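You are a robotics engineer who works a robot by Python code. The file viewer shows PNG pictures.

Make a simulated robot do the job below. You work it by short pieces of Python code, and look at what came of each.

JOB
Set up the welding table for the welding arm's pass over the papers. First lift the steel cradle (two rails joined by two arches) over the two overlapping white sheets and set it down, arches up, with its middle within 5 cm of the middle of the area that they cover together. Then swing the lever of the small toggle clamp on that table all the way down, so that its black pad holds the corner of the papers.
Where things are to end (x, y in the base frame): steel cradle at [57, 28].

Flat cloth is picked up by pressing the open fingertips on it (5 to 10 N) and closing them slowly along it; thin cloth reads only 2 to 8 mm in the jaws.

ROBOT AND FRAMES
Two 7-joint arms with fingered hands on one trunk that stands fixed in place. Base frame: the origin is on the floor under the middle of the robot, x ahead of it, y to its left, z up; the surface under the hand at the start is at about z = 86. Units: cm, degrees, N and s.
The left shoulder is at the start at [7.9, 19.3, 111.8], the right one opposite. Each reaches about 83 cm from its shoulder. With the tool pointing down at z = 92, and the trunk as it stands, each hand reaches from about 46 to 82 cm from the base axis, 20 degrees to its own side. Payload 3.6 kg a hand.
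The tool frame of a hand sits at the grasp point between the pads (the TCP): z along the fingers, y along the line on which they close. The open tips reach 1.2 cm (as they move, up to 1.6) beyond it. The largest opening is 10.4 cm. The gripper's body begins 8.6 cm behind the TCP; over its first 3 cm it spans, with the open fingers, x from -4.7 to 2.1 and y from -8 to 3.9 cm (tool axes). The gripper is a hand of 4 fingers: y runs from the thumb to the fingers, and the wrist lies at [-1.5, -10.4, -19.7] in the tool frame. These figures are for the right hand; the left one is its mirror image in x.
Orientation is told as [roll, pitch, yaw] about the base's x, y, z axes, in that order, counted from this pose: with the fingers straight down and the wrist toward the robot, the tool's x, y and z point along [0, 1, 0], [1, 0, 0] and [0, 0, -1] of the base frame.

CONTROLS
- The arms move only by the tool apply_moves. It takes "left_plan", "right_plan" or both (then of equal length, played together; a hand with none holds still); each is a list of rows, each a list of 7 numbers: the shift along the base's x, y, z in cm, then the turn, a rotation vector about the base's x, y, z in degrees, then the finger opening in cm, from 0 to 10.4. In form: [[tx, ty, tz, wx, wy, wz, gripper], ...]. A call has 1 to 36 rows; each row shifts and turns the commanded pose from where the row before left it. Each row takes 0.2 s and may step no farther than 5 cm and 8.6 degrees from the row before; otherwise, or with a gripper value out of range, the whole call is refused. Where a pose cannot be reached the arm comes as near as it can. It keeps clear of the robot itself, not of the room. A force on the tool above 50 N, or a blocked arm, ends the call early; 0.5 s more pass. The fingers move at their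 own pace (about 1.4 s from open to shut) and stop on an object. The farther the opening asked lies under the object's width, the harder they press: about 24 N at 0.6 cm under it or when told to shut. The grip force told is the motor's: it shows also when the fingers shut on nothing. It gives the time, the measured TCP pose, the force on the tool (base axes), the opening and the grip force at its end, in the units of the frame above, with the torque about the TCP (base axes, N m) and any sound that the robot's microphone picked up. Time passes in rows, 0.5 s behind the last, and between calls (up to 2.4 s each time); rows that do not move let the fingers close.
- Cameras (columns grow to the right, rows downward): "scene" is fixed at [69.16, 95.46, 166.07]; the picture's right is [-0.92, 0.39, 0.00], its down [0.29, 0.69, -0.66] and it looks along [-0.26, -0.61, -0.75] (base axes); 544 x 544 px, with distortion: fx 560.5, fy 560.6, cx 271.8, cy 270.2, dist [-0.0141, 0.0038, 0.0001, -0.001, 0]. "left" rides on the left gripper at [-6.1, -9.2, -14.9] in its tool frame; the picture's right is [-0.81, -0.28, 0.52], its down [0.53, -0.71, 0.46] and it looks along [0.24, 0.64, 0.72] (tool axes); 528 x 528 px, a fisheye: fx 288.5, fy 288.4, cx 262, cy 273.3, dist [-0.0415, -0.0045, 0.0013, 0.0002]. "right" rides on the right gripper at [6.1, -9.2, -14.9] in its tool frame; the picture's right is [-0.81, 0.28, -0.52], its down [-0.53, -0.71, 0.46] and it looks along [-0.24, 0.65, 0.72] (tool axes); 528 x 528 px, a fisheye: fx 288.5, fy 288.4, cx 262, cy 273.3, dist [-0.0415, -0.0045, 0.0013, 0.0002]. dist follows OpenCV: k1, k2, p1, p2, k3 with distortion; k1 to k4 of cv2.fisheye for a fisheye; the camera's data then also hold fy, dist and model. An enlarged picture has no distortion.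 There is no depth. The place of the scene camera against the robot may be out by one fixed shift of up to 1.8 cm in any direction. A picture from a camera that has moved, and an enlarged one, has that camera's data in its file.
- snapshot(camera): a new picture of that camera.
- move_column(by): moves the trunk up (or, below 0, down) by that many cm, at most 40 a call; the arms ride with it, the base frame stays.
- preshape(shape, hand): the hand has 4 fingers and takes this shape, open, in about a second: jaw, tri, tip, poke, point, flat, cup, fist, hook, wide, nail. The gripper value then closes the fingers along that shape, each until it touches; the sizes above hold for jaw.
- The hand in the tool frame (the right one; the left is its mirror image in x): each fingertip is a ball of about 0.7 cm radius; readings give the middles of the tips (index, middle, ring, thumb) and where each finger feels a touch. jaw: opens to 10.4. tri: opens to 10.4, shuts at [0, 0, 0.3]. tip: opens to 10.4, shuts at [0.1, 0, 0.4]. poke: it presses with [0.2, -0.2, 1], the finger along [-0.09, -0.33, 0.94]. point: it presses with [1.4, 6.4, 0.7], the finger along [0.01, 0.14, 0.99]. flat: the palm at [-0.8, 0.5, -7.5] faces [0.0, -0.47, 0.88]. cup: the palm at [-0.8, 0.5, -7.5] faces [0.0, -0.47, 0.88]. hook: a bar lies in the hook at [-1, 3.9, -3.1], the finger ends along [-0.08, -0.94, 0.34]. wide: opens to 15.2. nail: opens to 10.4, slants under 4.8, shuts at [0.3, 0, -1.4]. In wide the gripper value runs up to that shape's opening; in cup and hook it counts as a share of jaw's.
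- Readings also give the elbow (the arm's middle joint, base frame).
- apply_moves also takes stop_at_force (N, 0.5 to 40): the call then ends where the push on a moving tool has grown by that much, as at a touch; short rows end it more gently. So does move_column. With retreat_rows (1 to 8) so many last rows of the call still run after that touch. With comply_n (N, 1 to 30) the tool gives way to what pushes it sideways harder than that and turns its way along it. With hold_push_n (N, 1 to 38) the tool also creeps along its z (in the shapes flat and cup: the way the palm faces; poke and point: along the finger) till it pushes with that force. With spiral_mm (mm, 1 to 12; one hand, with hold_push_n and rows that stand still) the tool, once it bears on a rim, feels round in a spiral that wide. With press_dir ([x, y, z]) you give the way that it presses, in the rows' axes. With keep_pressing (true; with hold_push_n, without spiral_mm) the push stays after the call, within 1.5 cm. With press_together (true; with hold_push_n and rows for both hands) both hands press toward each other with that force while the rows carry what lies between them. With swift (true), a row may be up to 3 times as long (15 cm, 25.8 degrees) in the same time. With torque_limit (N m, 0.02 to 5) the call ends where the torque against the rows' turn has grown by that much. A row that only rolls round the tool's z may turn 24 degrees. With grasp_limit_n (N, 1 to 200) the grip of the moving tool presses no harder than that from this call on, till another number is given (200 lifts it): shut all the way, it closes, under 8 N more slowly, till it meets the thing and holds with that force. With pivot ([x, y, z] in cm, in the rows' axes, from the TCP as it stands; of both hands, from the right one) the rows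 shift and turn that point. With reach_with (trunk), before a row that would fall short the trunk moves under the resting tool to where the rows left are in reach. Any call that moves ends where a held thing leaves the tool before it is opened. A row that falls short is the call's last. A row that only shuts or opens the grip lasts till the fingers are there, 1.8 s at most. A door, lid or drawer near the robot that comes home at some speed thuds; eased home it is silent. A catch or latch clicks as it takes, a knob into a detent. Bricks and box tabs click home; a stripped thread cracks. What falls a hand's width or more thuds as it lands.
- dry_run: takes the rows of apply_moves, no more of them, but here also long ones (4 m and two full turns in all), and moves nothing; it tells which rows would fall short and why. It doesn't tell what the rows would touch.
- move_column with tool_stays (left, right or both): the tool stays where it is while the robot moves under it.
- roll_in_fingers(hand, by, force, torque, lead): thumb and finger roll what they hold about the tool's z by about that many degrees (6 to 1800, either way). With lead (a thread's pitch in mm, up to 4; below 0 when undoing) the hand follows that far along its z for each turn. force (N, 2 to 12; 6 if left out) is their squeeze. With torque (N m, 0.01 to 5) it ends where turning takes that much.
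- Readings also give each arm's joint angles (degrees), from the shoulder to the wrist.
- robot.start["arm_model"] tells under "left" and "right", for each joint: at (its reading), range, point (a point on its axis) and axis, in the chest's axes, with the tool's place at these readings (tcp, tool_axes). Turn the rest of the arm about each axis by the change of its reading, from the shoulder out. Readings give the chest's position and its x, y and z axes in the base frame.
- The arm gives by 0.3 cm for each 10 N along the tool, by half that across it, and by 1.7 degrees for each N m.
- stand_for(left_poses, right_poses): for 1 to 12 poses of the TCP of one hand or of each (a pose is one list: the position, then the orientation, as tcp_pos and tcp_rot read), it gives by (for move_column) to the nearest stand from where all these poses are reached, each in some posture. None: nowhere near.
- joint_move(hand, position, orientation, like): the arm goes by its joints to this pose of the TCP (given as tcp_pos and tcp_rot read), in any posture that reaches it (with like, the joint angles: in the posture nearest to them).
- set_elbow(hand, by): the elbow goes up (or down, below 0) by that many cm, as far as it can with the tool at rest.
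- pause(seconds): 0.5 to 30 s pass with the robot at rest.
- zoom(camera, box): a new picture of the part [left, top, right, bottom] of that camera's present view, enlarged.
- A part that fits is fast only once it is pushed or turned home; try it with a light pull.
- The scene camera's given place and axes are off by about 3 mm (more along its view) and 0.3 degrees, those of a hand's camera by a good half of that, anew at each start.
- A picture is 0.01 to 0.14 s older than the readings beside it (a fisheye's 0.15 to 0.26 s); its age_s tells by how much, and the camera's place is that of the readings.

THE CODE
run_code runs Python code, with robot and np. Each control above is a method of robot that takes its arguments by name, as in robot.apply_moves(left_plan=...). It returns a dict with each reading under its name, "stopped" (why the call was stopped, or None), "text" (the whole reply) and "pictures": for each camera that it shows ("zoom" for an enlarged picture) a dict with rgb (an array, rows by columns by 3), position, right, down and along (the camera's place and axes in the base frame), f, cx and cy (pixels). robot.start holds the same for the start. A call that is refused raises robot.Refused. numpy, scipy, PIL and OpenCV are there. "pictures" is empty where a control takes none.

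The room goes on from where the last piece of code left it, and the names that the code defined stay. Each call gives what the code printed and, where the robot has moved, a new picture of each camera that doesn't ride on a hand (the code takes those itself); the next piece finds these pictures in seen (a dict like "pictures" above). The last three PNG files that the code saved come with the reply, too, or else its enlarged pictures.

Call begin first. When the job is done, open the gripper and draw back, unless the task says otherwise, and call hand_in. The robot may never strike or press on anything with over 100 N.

Request:
begin()

```text
The code runs in /workdir/runs/start0.
clock: 0.0
left_tcp_pos: [28.42, 42.14, 108.94]
left_tcp_rot: [0.0, -0.1, 0.0]
left_contact_force: [0.2, 0.5, 0.9]
left_moment: [-0.01, 0.0, 0.02]
left_gripper_width: 10.38
left_grasp_force: 0.1
left_shape: jaw
left_fingertips: [[-0.61, 5.85, 0.29], [1.05, 5.87, 0.38], [2.76, 5.96, 0.01], [0.02, -5.89, 0.24]]
left_joint angles: [-15.2, 67.8, 101.5, 128.6, 99.1, -104.9, 17.3]
left_elbow: [0.94, 48.97, 105.82]
right_tcp_pos: [41.62, 5.41, 113.73]
right_tcp_rot: [0.0, 0.1, 0.0]
right_contact_force: [1.6, -0.1, 0.1]
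right_moment: [0.02, 0.03, 0.01]
right_gripper_width: 10.34
right_grasp_force: 0.0
right_shape: jaw
right_fingertips: [[0.7, 5.76, 0.29], [-1.11, 5.99, 0.38], [-2.77, 5.88, -0.1], [-0.01, -5.87, 0.14]]
right_joint angles: [141.4, 11.0, -66.1, 109.6, -100.2, 114.4, -87.2]
right_elbow: [36.45, -22.39, 123.39]
trunk travel left (down, up): [-35.0, 18.6]
chest position: [6.2, -0.06, 112.85]
chest axes: [[0.8515, 0.0003, -0.5243], [-0.0004, 1.0, 0.0], [0.5243, 0.0002, 0.8515]]
at 0 s; pictures: scene
```

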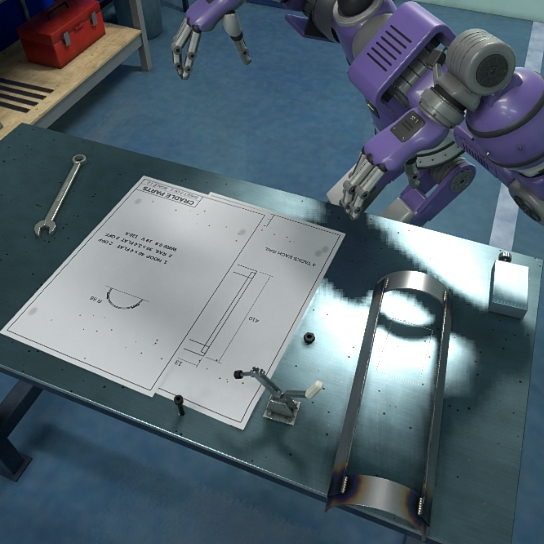

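```python
import numpy as np, cv2
from PIL import Image
print(robot.start.keys())
print(robot.start['arm_model'])
p=robot.start['pictures']['scene']
print({k:v for k,v in p.items() if k!='rgb'})
Image.fromarray(p['rgb']).resize((1088,1088),Image.LANCZOS).save('s.png')
for c in ['left','right']:
    r=robot.snapshot(camera=c)
    print({k:v for k,v in r['pictures'][c].items() if k!='rgb'})
    Image.fromarray(r['pictures'][c]['rgb']).resize((1056,1056),Image.LANCZOS).save(c+'.png')
```

```text
dict_keys(['stopped', 'text', 'clock', 'left_tcp_pos', 'left_tcp_rot', 'left_contact_force', 'left_moment', 'left_gripper_width', 'left_grasp_force', 'left_shape', 'left_fingertips', 'left_joint angles', 'left_elbow', 'right_tcp_pos', 'right_tcp_rot', 'right_contact_force', 'right_moment', 'right_gripper_width', 'right_grasp_force', 'right_shape', 'right_fingertips', 'right_joint angles', 'right_elbow', 'trunk travel left (down, up)', 'chest position', 'chest axes', 'pictures', 'arm_model'])
{'left': {'at': [-15.2, 67.8, 101.49, 128.55, 99.08, -104.87, 17.28], 'range': [[-66.0, 170.0], [-23.0, 147.0], [-147.0, 147.0], [2.0, 144.0], [-164.0, 164.0], [-115.0, 115.0], [-172.0, 172.0]], 'point': [[2.0, 12.46, 0.0], [2.0, 19.26, 0.0], [1.07, 27.93, -3.41], [-0.96, 49.23, -8.67], [-0.2, 49.36, 0.96], [1.71, 43.74, 19.62], [6.83, 43.73, 17.62]], 'axis': [[0.0, -1.0, 0.0], [0.965, 0.0, -0.2623], [0.0991, -0.9258, 0.3647], [0.994, 0.0753, -0.079], [-0.0975, 0.2874, -0.9528], [-0.1085, -0.9548, -0.2769], [-0.9312, 0.0001, 0.3646]], 'slides': [False, False, False, False, False, False, False], 'tcp': [20.94, 42.23, 8.3], 'tool_axes': [[0.0002, 1.0, 0.0003], [0.8515, -0.0003, 0.5243], [0.5243, 0.0001, -0.8515]]}, 'right': {'at': [141.42, 10.99, -66.12, 109.57, -100.23, 114.38, -87.24], 'range':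 [[-66.0, 170.0], [-23.0, 147.0], [-147.0, 147.0], [2.0, 144.0], [-164.0, 164.0], [-115.0, 115.0], [-172.0, 172.0]], 'point': [[2.0, -12.46, 0.0], [2.0, -19.26, 0.0], [7.73, -21.05, 7.18], [20.49, -22.59, 25.08], [18.28, -13.85, 28.57], [10.43, 3.96, 30.71], [15.55, 3.96, 28.71]], 'axis': [[0.0, -1.0, 0.0], [0.7818, 0.0, -0.6236], [0.6121, -0.1906, 0.7674], [-0.763, -0.3973, 0.5099], [-0.4007, 0.9097, 0.1092], [-0.3637, -0.0485, -0.9303], [0.9314, 0.0002, -0.3641]], 'slides': [False, False, False, False, False, False, False], 'tcp': [29.67, 5.46, 19.4], 'tool_axes': [[-0.0003, 1.0, -0.0003], [0.8513, 0.0004, 0.5247], [0.5247, -0.0001, -0.8513]]}}
{'position': array([ 69.16,  95.46, 166.07]), 'right': array([-0.9212,  0.3892,  0.    ]), 'down': array([ 0.2933,  0.6942, -0.6574]), 'along': array([-0.2558, -0.6055, -0.7536]), 'f': 560.5, 'cx': 271.8, 'cy': 270.2, 'fy': 560.6, 'dist': array([-0.0141,  0.0038,  0.0001, -0.001 ,  0.    ]), 'model': 'radial', 'age_s': 0.12}
{'position': array([ 19.11,  36.13, 123.81]), 'right': array([-0.2749, -0.8102, -0.5177]), 'down': array([-0.7144,  0.5325, -0.4541]), 'along': array([ 0.6436,  0.245 , -0.7251]), 'f': 288.5, 'cx': 262.0, 'cy': 273.3, 'fy': 288.4, 'dist': array([-0.0415, -0.0045,  0.0013,  0.0002]), 'model': 'fisheye', 'age_s': 0.228}
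{'position': array([ 32.42,  11.55, 128.65]), 'right': array([ 0.276 , -0.81  ,  0.5174]), 'down': array([-0.7128, -0.5336, -0.4551]), 'along': array([ 0.6448, -0.2432, -0.7247]), 'f': 288.5, 'cx': 262.0, 'cy': 273.3, 'fy': 288.4, 'dist': array([-0.0415, -0.0045,  0.0013,  0.0002]), 'model': 'fisheye', 'age_s': 0.242}
at 0 s; pictures: s.png, left.png, right.png
```

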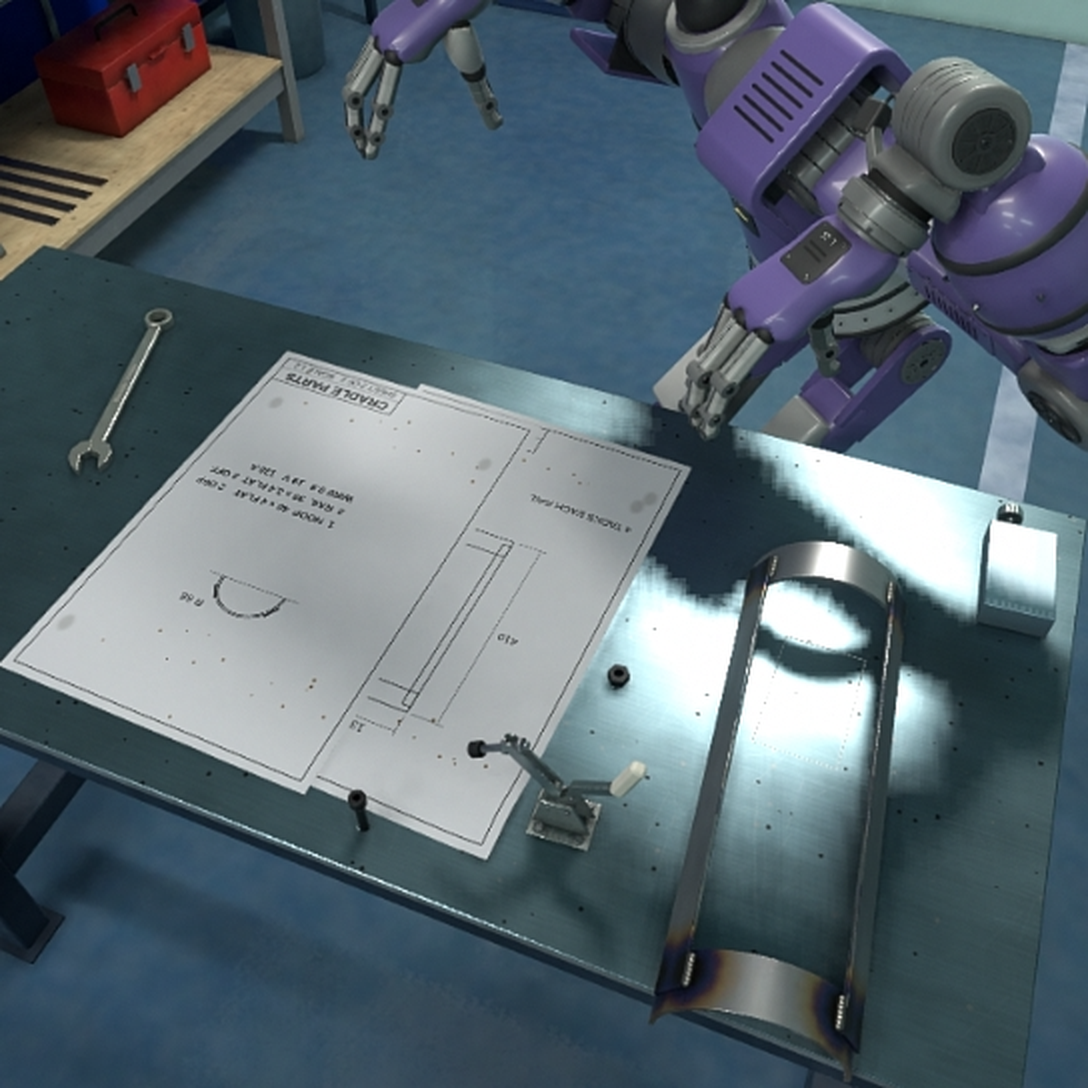

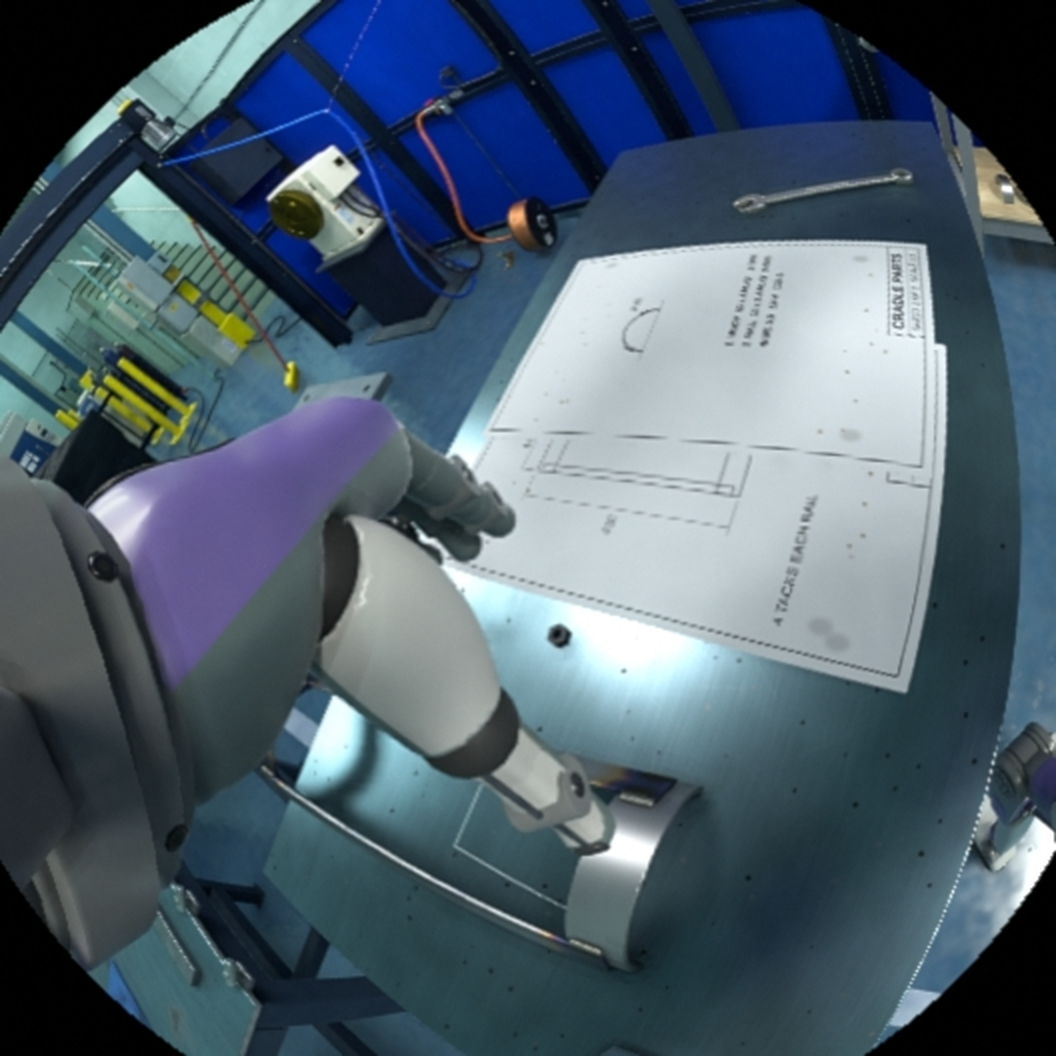

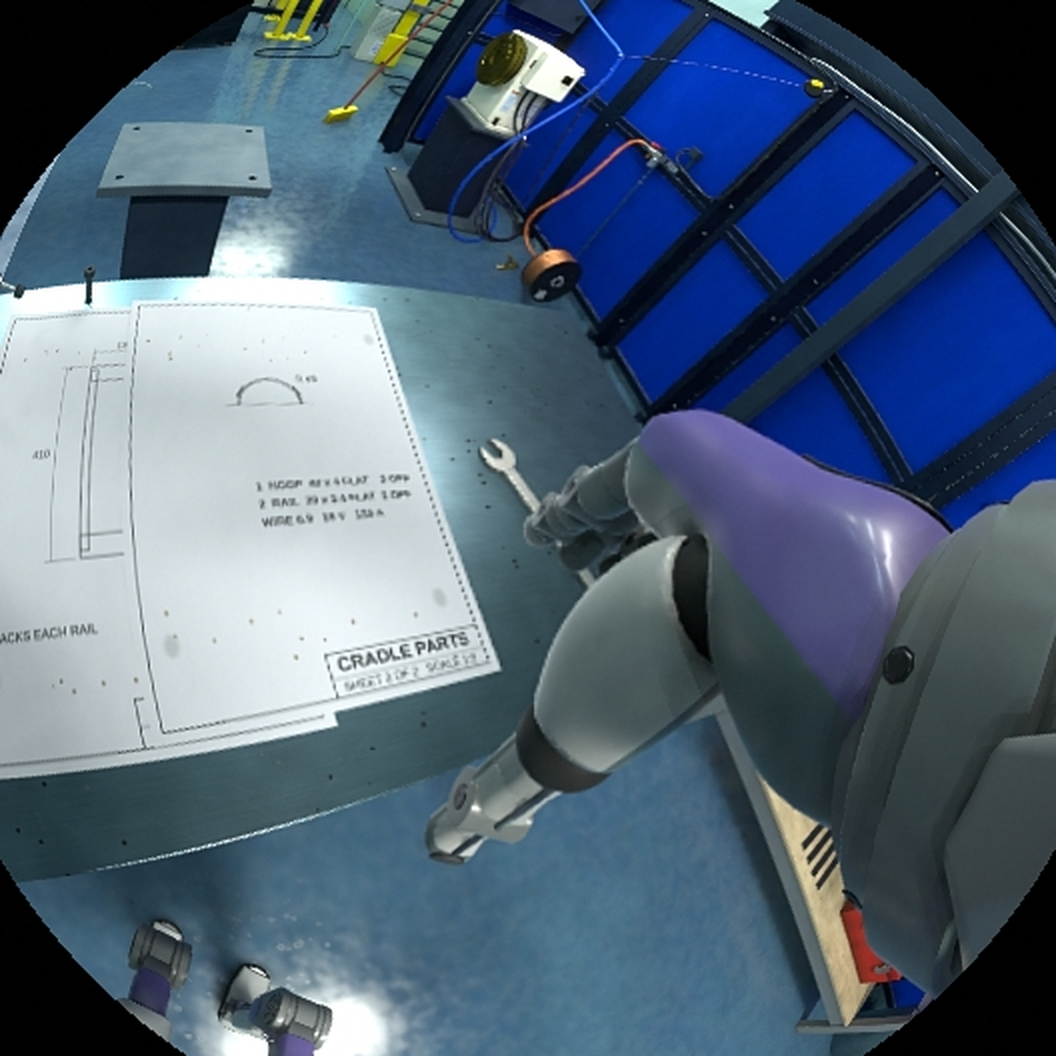

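```python
from scipy.spatial.transform import Rotation as Rot
def ray(p,u,v):
    K=np.array([[p['f'],0,p['cx']],[0,p.get('fy',p['f']),p['cy']],[0,0,1.]])
    m=p.get('model')
    pt=np.array([[[u,v]]],float)
    if m=='fisheye':
        xd=(u-p['cx'])/p['f'];yd=(v-p['cy'])/p.get('fy',p['f']);td=np.hypot(xd,yd);t=td;k=p['dist']
        for _ in range(30):
            t=td/(1+k[0]*t**2+k[1]*t**4+k[2]*t**6+k[3]*t**8)
        d=np.array([np.sin(t)*xd/max(td,1e-9),np.sin(t)*yd/max(td,1e-9),np.cos(t)])
    elif m=='radial':
        x,y=cv2.undistortPoints(pt,K,np.array(p['dist'],float))[0,0]; d=np.array([x,y,1])
    else:
        d=np.array([(u-p['cx'])/p['f'],(v-p['cy'])/p.get('fy',p['f']),1])
    w=d[0]*np.array(p['right'])+d[1]*np.array(p['down'])+d[2]*np.array(p['along'])
    return np.array(p['position'],float),w/np.linalg.norm(w)
def onz(p,u,v,z):
    o,d=ray(p,u,v); return o+d*(z-o[2])/d[2]
def proj(p,X):
    X=np.array(X,float)-p['position']; c=np.array([X@p['right'],X@p['down'],X@p['along']])
    m=p.get('model')
    if m=='fisheye':
        r=np.hypot(c[0],c[1]);t=np.arctan2(r,c[2]);k=p['dist'];td=t*(1+k[0]*t**2+k[1]*t**4+k[2]*t**6+k[3]*t**8)
        x,y=c[:2]/r*td
    else:
        x,y=c[:2]/c[2]
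        if m=='radial':
            k1,k2,p1,p2,k3=p['dist'];r2=x*x+y*y;s=1+k1*r2+k2*r2**2+k3*r2**3
            x,y=x*s+2*p1*x*y+p2*(r2+2*x*x),y*s+p1*(r2+2*y*y)+2*p2*x*y
    return np.array([p['cx']+p['f']*x,p['cy']+p.get('fy',p['f'])*y])
def tri(*obs):
    A=np.zeros((3,3));b=np.zeros(3);rs=[]
    for p,u,v in obs:
        o,d=ray(p,u,v);M=np.eye(3)-np.outer(d,d);A+=M;b+=M@o;rs.append((o,M))
    X=np.linalg.solve(A,b)
    return X.round(2),[round(float(np.linalg.norm(M@(X-o))),2) for o,M in rs]
def save(p,name,s=2):
    im=Image.fromarray(p['rgb']); im.resize((im.width*s,im.height*s),Image.LANCZOS).save(name)
def snap(c,name=None):
    p=robot.snapshot(camera=c)['pictures'][c]
    if name: save(p,name)
    return p
def zoom(c,box,name=None):
    p=robot.zoom(camera=c,box=list(box))['pictures']['zoom']
    if name: save(p,name)
    return p
S0=robot.start['pictures']['scene']; L0=snap('left'); R0=snap('right')
Z1=zoom('scene',[225,345,335,455],'z1.png')
Z2=zoom('scene',[350,245,480,375],'z2.png')
Z3=zoom('scene',[315,420,439,544],'z3.png')
print(Z1['rgb'].shape,{k:v for k,v in Z1.items() if k!='rgb'})
for n,(u,v) in dict(pa=(288,351),pb=(691,467),pc=(488,859),pd=(0,664),nut=(618,676),bolt=(362,828),clamp=(563,820),t1=(48,248),t2=(1085,517),t3=(0,737),t4=(655,1000),box=(980,624)).items():
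    print(n,onz(S0,u/2-.25,v/2-.25,86).round(1))
print(tri((S0,288/2,351/2),(L0,925/2,243/2),(R0,499/2,669/2)))
print(tri((S0,691/2,467/2),(L0,907/2,692/2)))
print(tri((S0,0/2,664/2),(L0,578/2,260/2),(R0,377/2,308/2)))
```

```text
(544, 544, 3) {'position': array([ 69.16,  95.46, 166.07]), 'right': array([-0.9212,  0.3892,  0.    ]), 'down': array([ 0.2933,  0.6942, -0.6574]), 'along': array([-0.2558, -0.6055, -0.7536]), 'f': 2763.6, 'cx': 231.0, 'cy': -368.8, 'age_s': 0.12}
pa [57.3 -5.8 86. ]
pb [24.5 27.8 86. ]
pc [58.4 59.  86. ]
pd [90.9 25.8 86. ]
nut [42.1 47.8 86. ]
bolt [66.5 52.8 86. ]
clamp [51.8 58.3 86. ]
t1 [ 79.6 -36.7  86. ]
t2 [-7.6 48.7 86. ]
t3 [91.6 33.4 86. ]
t4 [51.4 73.4 86. ]
box [10.  55.3 86. ]
(array([57.04, -4.95, 86.19]), [0.44, 0.15, 0.55])
(array([24.69, 28.5 , 86.52]), [0.2, 0.2])
(array([90.64, 26.37, 86.06]), [0.36, 0.41, 0.55])
at 0 s; pictures: z1.png, z2.png, z3.png
```

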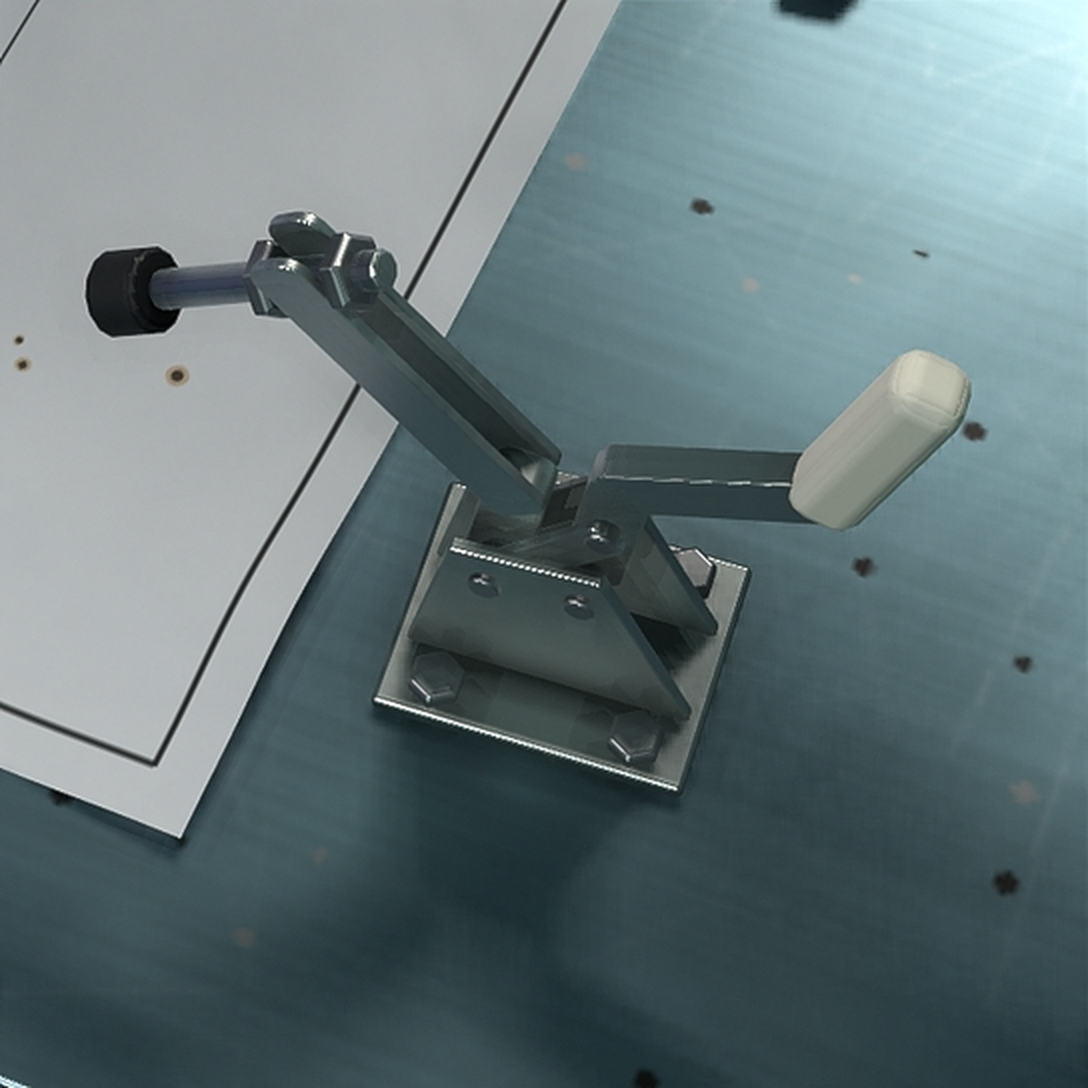

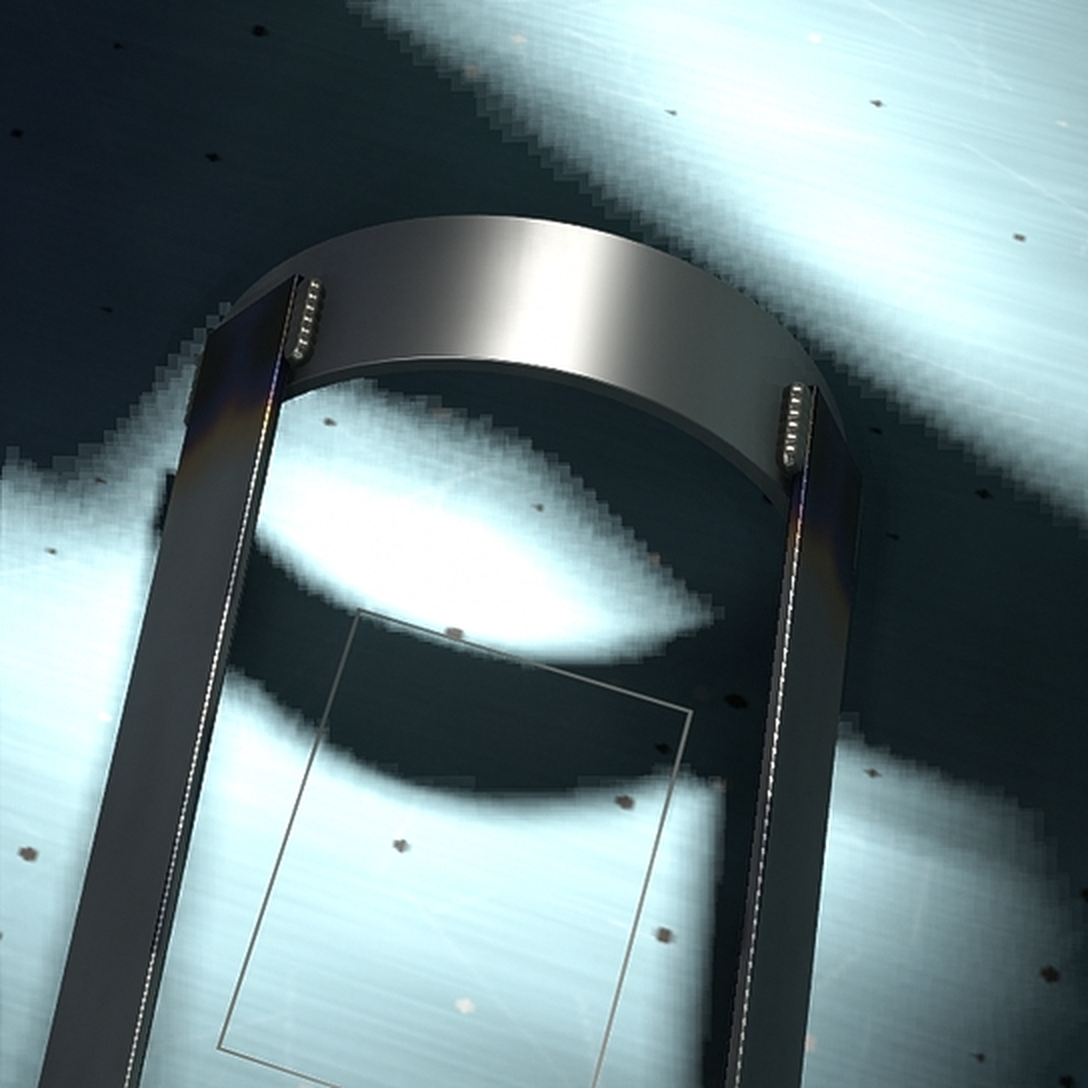

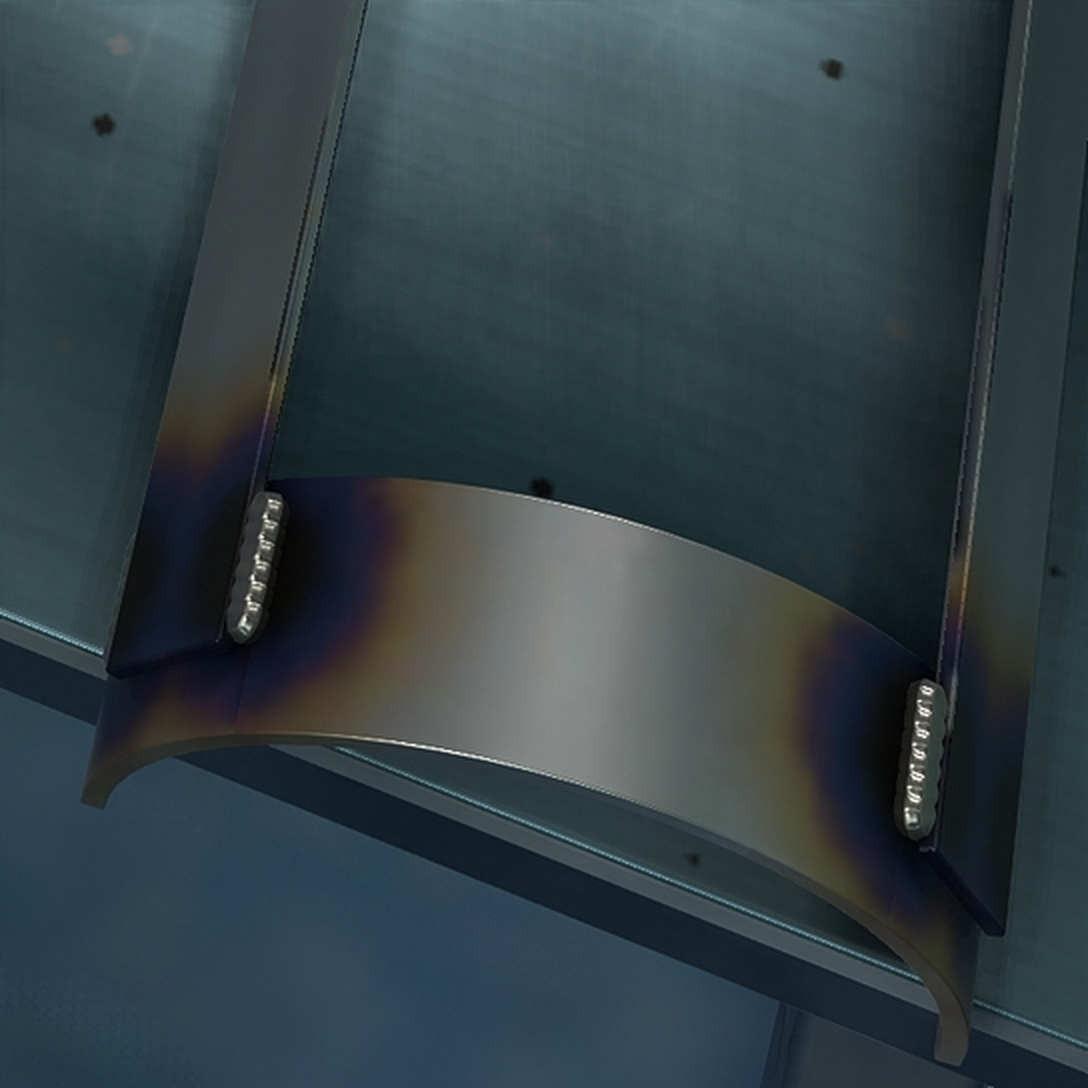

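```python
def h(u,v): return (u/2-.25,v/2-.25)
for n,uv in dict(lo=(82,802),li=(104,808),ri=(935,1060),ro=(962,1066),e1=(0,610),e2=(1088,1047)).items():
    print(n,onz(Z3,*h(*uv),86).round(2))
for z in (88,89,90,91,92):
    print(z,[onz(Z3,*h(*uv),z).round(1)[:2] for uv in [(108,670),(222,640),(932,848),(1003,935)]],[onz(Z2,*h(*uv),z).round(1)[:2] for uv in [(205,345),(298,275),(815,385),(862,475)]])
Z4=zoom('scene',[80,215,190,325])
Image.fromarray(Z4['rgb']).rotate(200).resize((1088,1088),Image.LANCZOS).save('z4.png')
ZL=zoom('left',[250,360,380,490],'zl.png')
ZL2=zoom('left',[100,340,230,470],'zl2.png')
```

```text
lo [52.52 74.69 86.  ]
li [52.24 74.91 86.  ]
ri [42.19 83.19 86.  ]
ro [41.86 83.43 86.  ]
e1 [52.41 71.48 86.  ]
e2 [39.93 83.95 86.  ]
88 [array([51.7, 73.6]), array([49.8, 73.9]), array([41.2, 80.9]), array([40.9, 82.4])] [array([27.1, 43.5]), array([24.2, 42.5]), array([15.5, 49.6]), array([16., 52.])]
89 [array([51.9, 73.9]), array([50.1, 74.1]), array([41.6, 81.1]), array([41.3, 82.6])] [array([27.6, 44.1]), array([24.8, 43.2]), array([16.2, 50.1]), array([16.7, 52.6])]
90 [array([52.1, 74.1]), array([50.3, 74.4]), array([41.9, 81.3]), array([41.7, 82.7])] [array([28.1, 44.8]), array([25.3, 43.9]), array([16.9, 50.7]), array([17.4, 53.1])]
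91 [array([52.3, 74.4]), array([50.6, 74.7]), array([42.3, 81.5]), array([42. , 82.9])] [array([28.7, 45.5]), array([25.9, 44.6]), array([17.6, 51.3]), array([18.1, 53.7])]
92 [array([52.6, 74.7]), array([50.8, 75. ]), array([42.7, 81.6]), array([42.4, 83.1])] [array([29.2, 46.1]), array([26.5, 45.2]), array([18.3, 51.9]), array([18.8, 54.2])]
at 0 s; pictures: z4.png, zl.png, zl2.png
```

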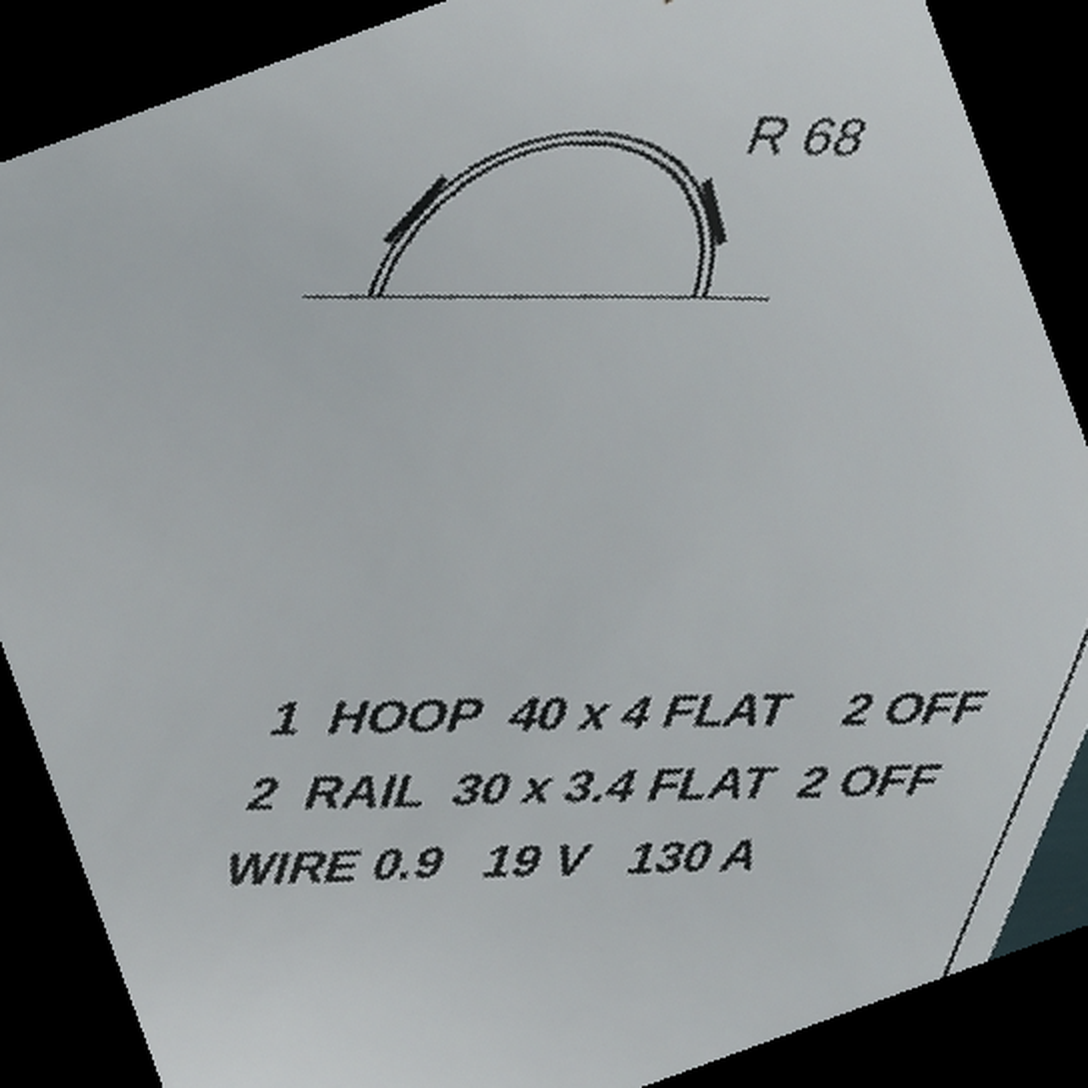

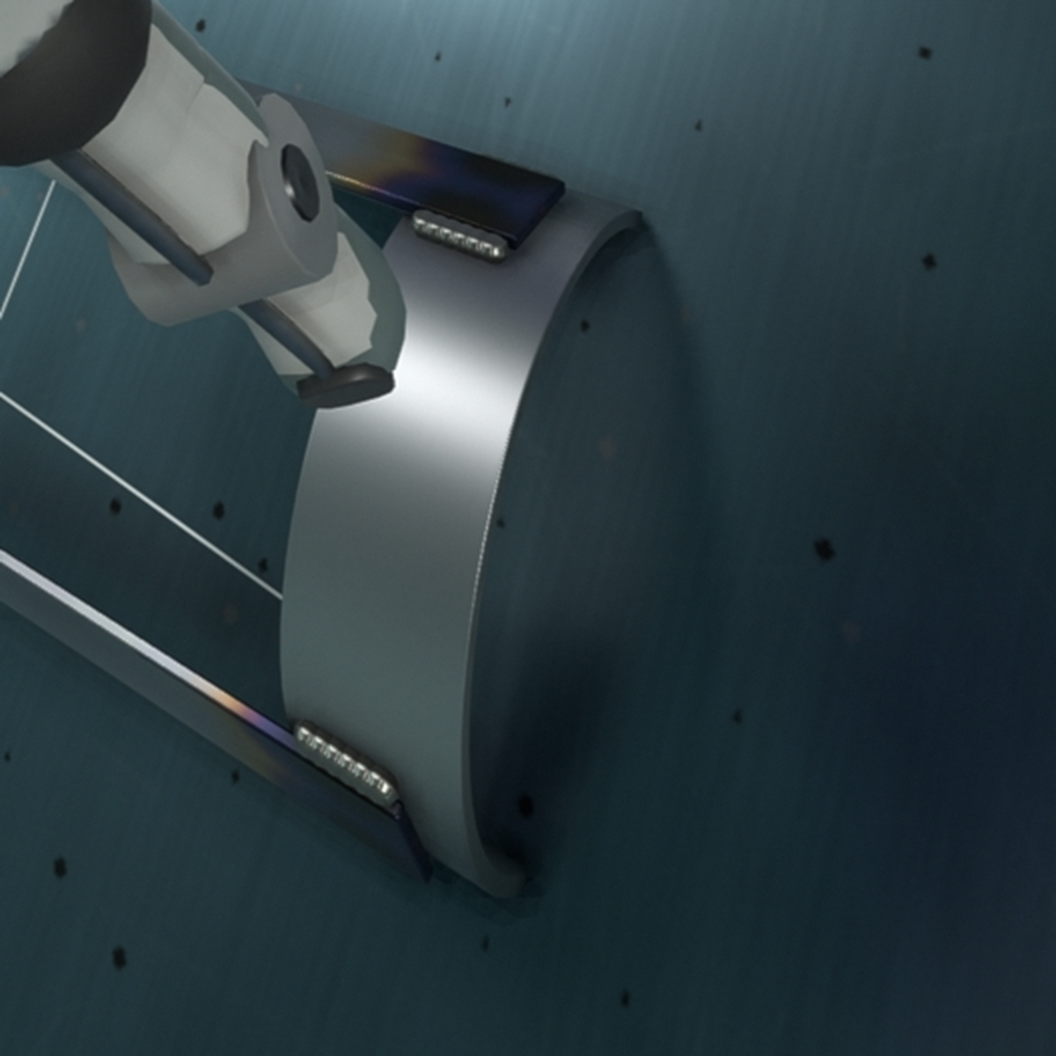

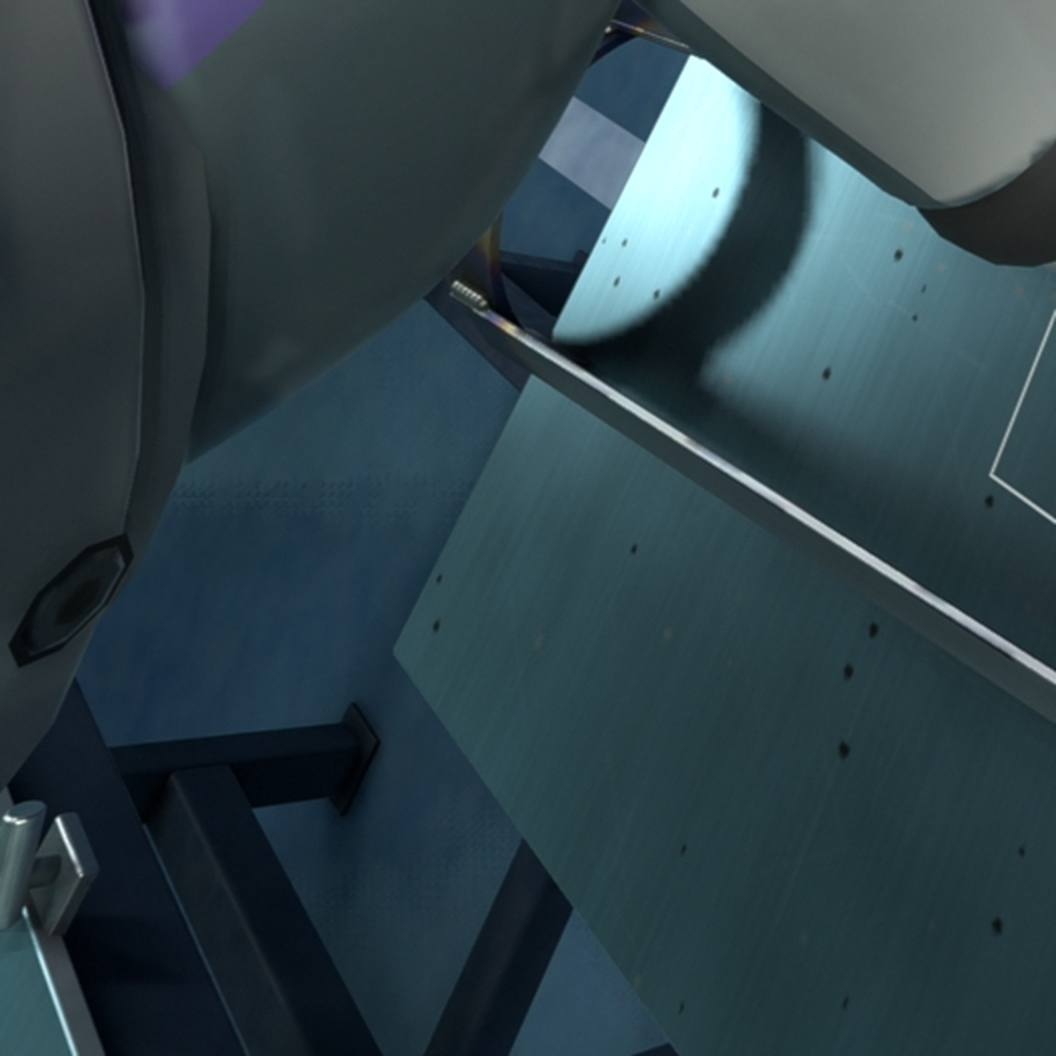

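```python
print('A up',tri((Z2,*h(298,275)),(ZL,*h(514,246))))
print('A low',tri((Z2,*h(205,345)),(ZL,*h(565,183))))
print('B up',tri((Z2,*h(815,385)),(ZL,*h(397,812))))
print('B low',tri((Z2,*h(862,475)),(ZL,*h(429,882))))
print('feet',onz(ZL,*h(643,212),86),onz(ZL,*h(510,897),86))
print('sq',tri((Z2,*h(220,1048)),(L0,*h(481,783))), onz(ZL2,*h(992,475),86), onz(S0,*h(838,770),86))
def projv(p,X):
    X=X-p['position']; c=np.stack([X@p['right'],X@p['down'],X@p['along']],-1)
    m=p.get('model')
    if m=='fisheye':
        r=np.hypot(c[...,0],c[...,1]);t=np.arctan2(r,c[...,2]);k=p['dist'];td=t*(1+k[0]*t**2+k[1]*t**4+k[2]*t**6+k[3]*t**8)
        x=c[...,0]/r*td;y=c[...,1]/r*td
    else:
        x=c[...,0]/c[...,2];y=c[...,1]/c[...,2]
        if m=='radial':
            k1,k2,p1,p2,k3=p['dist'];r2=x*x+y*y;s=1+k1*r2+k2*r2**2+k3*r2**3
            x,y=x*s+2*p1*x*y+p2*(r2+2*x*x),y*s+p1*(r2+2*y*y)+2*p2*x*y
    return (p['cx']+p['f']*x).astype('f4'),(p['cy']+p.get('fy',p['f'])*y).astype('f4')
def topview(p,x0,x1,y0,y1,z,name,N=1000,grid=10):
    s=N/max(x1-x0,y1-y0)
    H=int((x1-x0)*s);W=int((y1-y0)*s)
    X=x1-np.arange(H)/s;Y=y1-np.arange(W)/s
    P=np.stack([np.repeat(X[:,None],W,1),np.repeat(Y[None],H,0),np.full((H,W),z)],-1)
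    u,v=projv(p,P);im=cv2.remap(p['rgb'],u,v,cv2.INTER_CUBIC)
    if grid:
        for gx in np.arange(np.ceil(x0/grid)*grid,x1,grid):
            r=int((x1-gx)*s);cv2.line(im,(0,r),(W,r),(255,200,0),1);cv2.putText(im,'x%g'%gx,(2,r-2),0,.5,(255,0,0),1)
        for gy in np.arange(np.ceil(y0/grid)*grid,y1,grid):
            c=int((y1-gy)*s);cv2.line(im,(c,0),(c,H),(255,200,0),1);cv2.putText(im,'y%g'%gy,(c+2,14),0,.5,(255,0,0),1)
    Image.fromarray(im).save(name)
topview(S0,-10,100,-15,95,86,'top.png')
topview(Z4,62,78,20,36,86,'sec.png',grid=0)
```

```text
A up (array([25.98, 44.97, 91.39]), [0.2, 0.2])
A low (array([27.27, 44.  , 88.62]), [0.16, 0.16])
B up (array([17.91, 51.61, 91.48]), [0.02, 0.02])
B low (array([16.69, 52.56, 88.99]), [0.03, 0.03])
feet [26.40964255 43.23248028 86.        ] [15.82510824 52.28005008 86.        ]
sq (array([34.45, 58.61, 86.68]), [0.63, 0.63]) [29.89464348 63.37175481 86.        ] [29.68753726 62.90823119 86.        ]
at 0 s; pictures: top.png, sec.png
```

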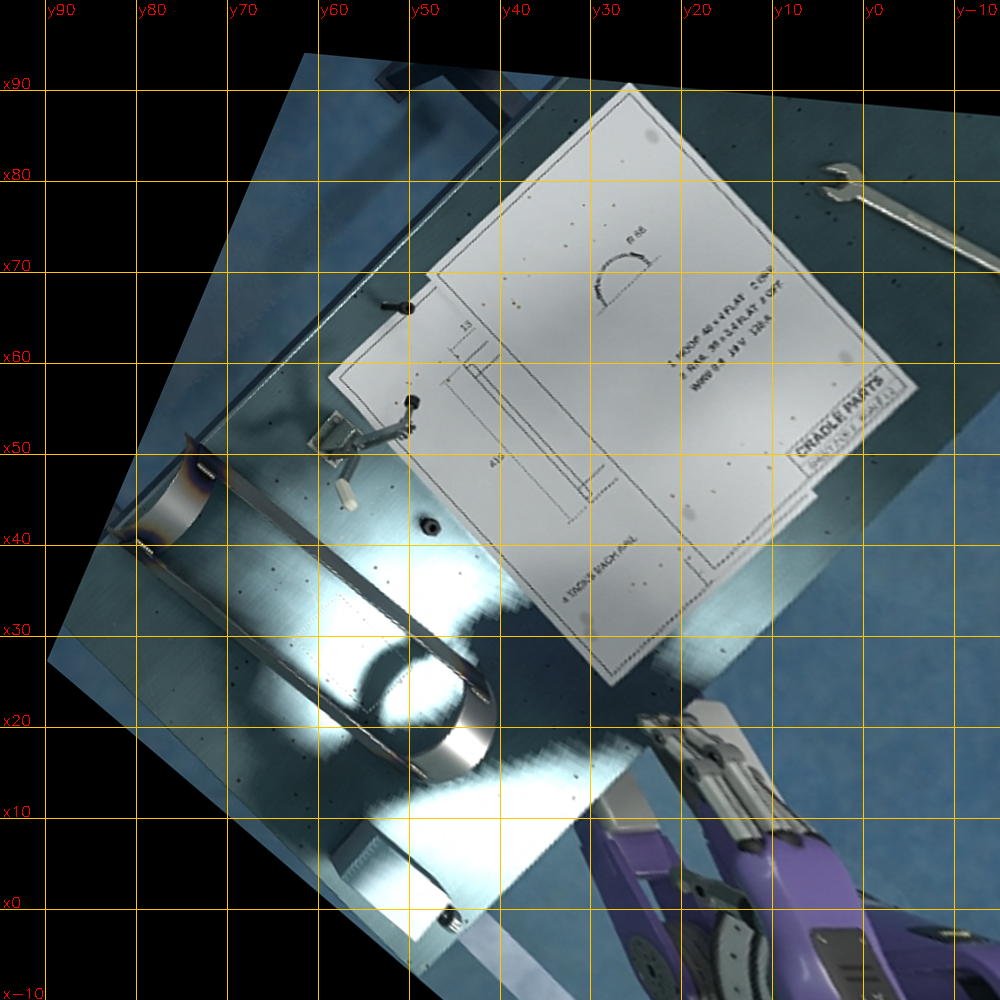

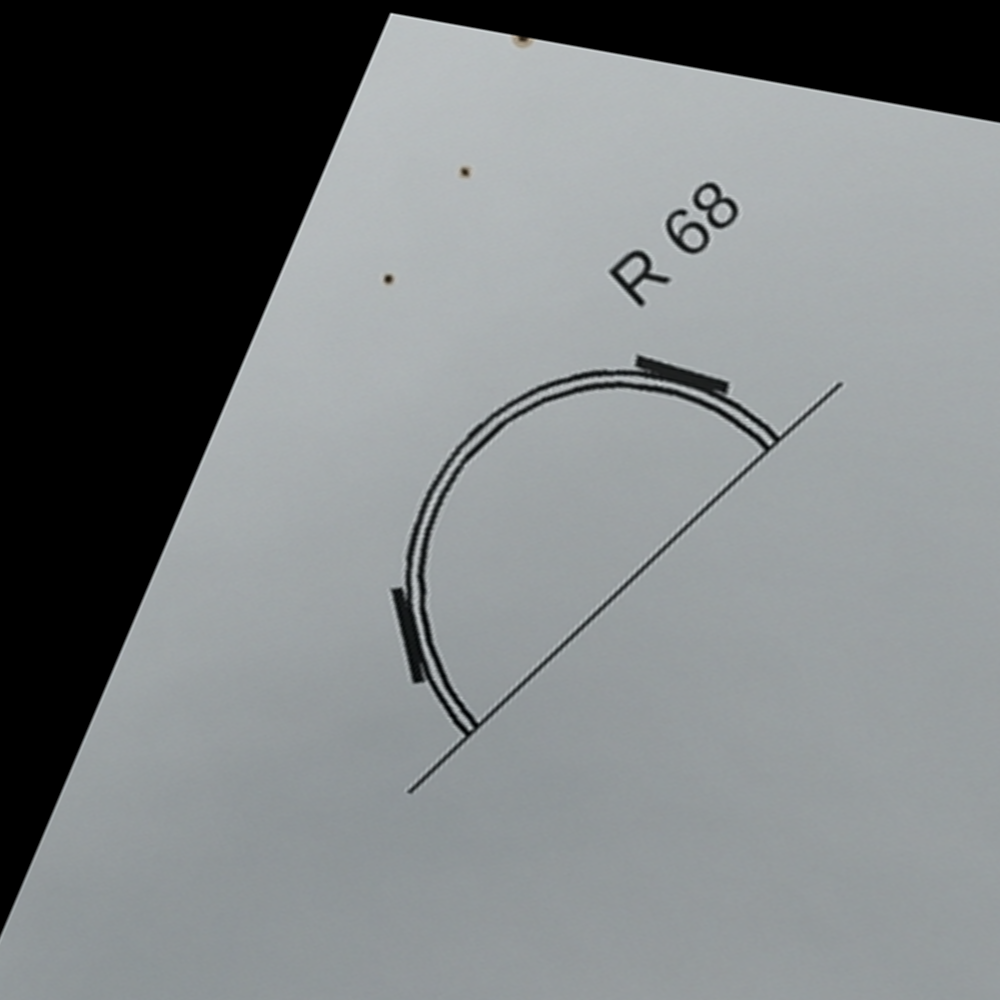

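```python
RB=np.array([[0,1,0],[1,0,0],[0,0,-1.]]).T
def Rm(rpy): return Rot.from_euler('xyz',rpy,degrees=True).as_matrix()@RB
def rpy_of(R): return Rot.from_matrix(R@RB.T).as_euler('xyz',degrees=True)
ST=dict(robot.start)
def upd(r):
    for k,v in r.items():
        if k not in('pictures',): ST[k]=v
    return r
def pose(hd): return np.array(ST[hd+'_tcp_pos'],float),np.array(ST[hd+'_tcp_rot'],float)
def rows_to(hd,pos,rpy,g,step=2.5,astep=5,frm=None,n=None):
    p0,r0=frm if frm is not None else pose(hd)
    d=np.array(pos,float)-p0
    w=Rot.from_matrix(Rm(rpy)@Rm(r0).T).as_rotvec(degrees=True)
    if n is None: n=int(max(1,np.ceil(np.linalg.norm(d)/step),np.ceil(np.linalg.norm(w)/astep)))
    return [list(map(float,list(d/n)+list(w/n)+[g])) for _ in range(n)]
def show(hd):
    print('t',ST['clock'],'stop:',ST['stopped'],'| pos',ST[hd+'_tcp_pos'],'rot',ST[hd+'_tcp_rot'],'F',ST[hd+'_contact_force'],'M',ST[hd+'_moment'],'w',ST[hd+'_gripper_width'],'gf',ST[hd+'_grasp_force'],'q',ST[hd+'_joint angles'],'elb',ST[hd+'_elbow'])
def play(hd,rows,**kw):
    for i in range(0,len(rows),36):
        r=upd(robot.apply_moves(**{hd+'_plan':rows[i:i+36]},**kw))
        if r['stopped']: break
    show(hd); return r
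def go(hd,pos,rpy,g,step=2.5,astep=5,**kw):
    return play(hd,rows_to(hd,pos,rpy,g,step,astep),**kw)
def dry(hd,wps,g=10):
    rows=[];f=pose(hd)
    for p,r in wps:
        rows+=rows_to(hd,p,r,g,frm=f,n=1);f=(np.array(p,float),np.array(r,float))
    print(robot.dry_run(**{hd+'_plan':rows})['text'])
dry('left',[([34.4,63.3,105],[0,0,-40]),([34.4,63.3,87],[0,0,-40]),([34.4,63.3,105],[0,0,-40]),([57,28,105],[0,0,-45]),([57,28,87],[0,0,-45])])
dry('right',[([22.9,49.4,105],[0,0,50]),([22.9,49.4,92],[0,0,50])])
print(robot.stand_for(left_poses=[[46,77.5,92.5,0,0,50],[69,42,92.5,0,0,45]],right_poses=[[22.9,49.4,92.5,0,0,50],[45,14,92.5,0,0,45]])['text'])
print(robot.stand_for(left_poses=[[34.4,63.3,87,0,0,-40],[57,28,87,0,0,-45]])['text'])
print(robot.stand_for(left_poses=[[34.4,63.3,87,0,0,140],[57,28,87,0,0,135]])['text'])
```

```text
every row is in reach
left fingertips at the last pose, as now bent (base frame): [[60.6, 23.6, 86.6], [61.9, 24.7, 86.5], [63.2, 25.8, 86.9], [52.8, 32.3, 86.8]]
right hand would fall short: row 1, 2 (row 1: joint 2 at its end (1 is at the shoulder); short by 21.6 cm and 22.0 degrees; no clear posture reaches the last pose from here; with reach_with the robot looks for a place from which the rows are in reach)
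right fingertips at the last pose, as now bent (base frame): [[26.2, 54.3, 91.7], [27.6, 53.3, 91.6], [28.9, 52.2, 92.0], [19.1, 44.9, 91.8]]
by: None
by: 0.0
by: -10.0
at 0 s; pictures: scene
```

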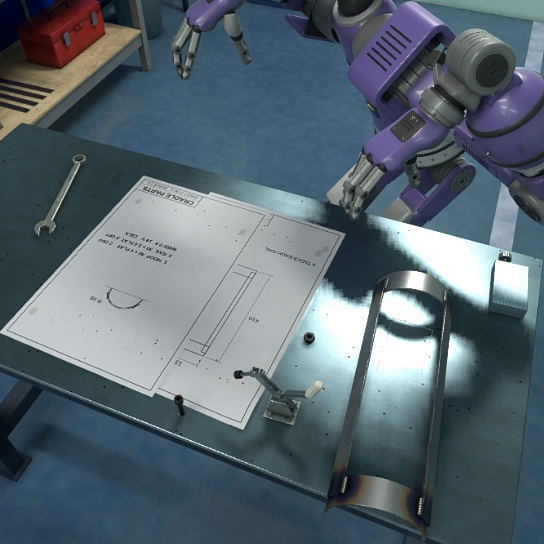

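```python
go('left',[34.4,63.3,104],[0,0,-40],10.4)
r=upd(robot.preshape(shape='wide',hand='left'));print(r['text'])
Z5=zoom('scene',[330,240,500,410],'z5.png')
L1=snap('left','l1.png')
```

```text
t 2.5 stop: None | pos [34.32, 63.36, 103.92] rot [-0.1, 0.0, -40.1] F [0.6, 0.7, -0.4] M [0.03, 0.03, -0.04] w 10.38 gf 0.1 q [-16.7, 89.5, 79.6, 50.2, 107.1, -105.5, -71.5] elb [10.3, 50.48, 113.06]
clock: 3.4
left_tcp_pos: [34.33, 63.37, 103.93]
left_tcp_rot: [0.1, 0.0, -40.0]
left_contact_force: [-0.6, 0.0, 1.2]
left_moment: [-0.01, 0.01, 0.0]
left_gripper_width: 14.91
left_grasp_force: 0.0
left_shape: wide
left_fingertips: [[-0.55, 8.12, -1.46], [1.06, 7.97, -1.05], [2.72, 7.91, -1.28], [0.01, -8.41, -1.38]]
left_joint angles: [-16.6, 89.4, 79.8, 50.7, 106.8, -105.4, -71.3]
left_elbow: [9.98, 50.52, 113.26]
right_tcp_pos: [41.62, 5.41, 113.73]
right_tcp_rot: [0.0, 0.1, 0.1]
right_contact_force: [0.2, -0.2, -0.4]
right_moment: [0.03, -0.01, 0.01]
right_gripper_width: 10.34
right_grasp_force: 0.0
right_shape: jaw
right_fingertips: [[0.7, 5.76, 0.29], [-1.11, 5.99, 0.38], [-2.77, 5.88, -0.1], [-0.01, -5.87, 0.14]]
right_joint angles: [141.4, 11.0, -66.1, 109.5, -100.2, 114.4, -87.3]
right_elbow: [36.45, -22.39, 123.39]
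trunk travel left (down, up): [-35.0, 18.6]
chest position: [6.2, -0.06, 112.85]
chest axes: [[0.8515, 0.0, -0.5243], [0.0, 1.0, 0.0], [0.5243, 0.0, 0.8515]]
at 3 s; pictures: scene, z5.png, l1.png
```

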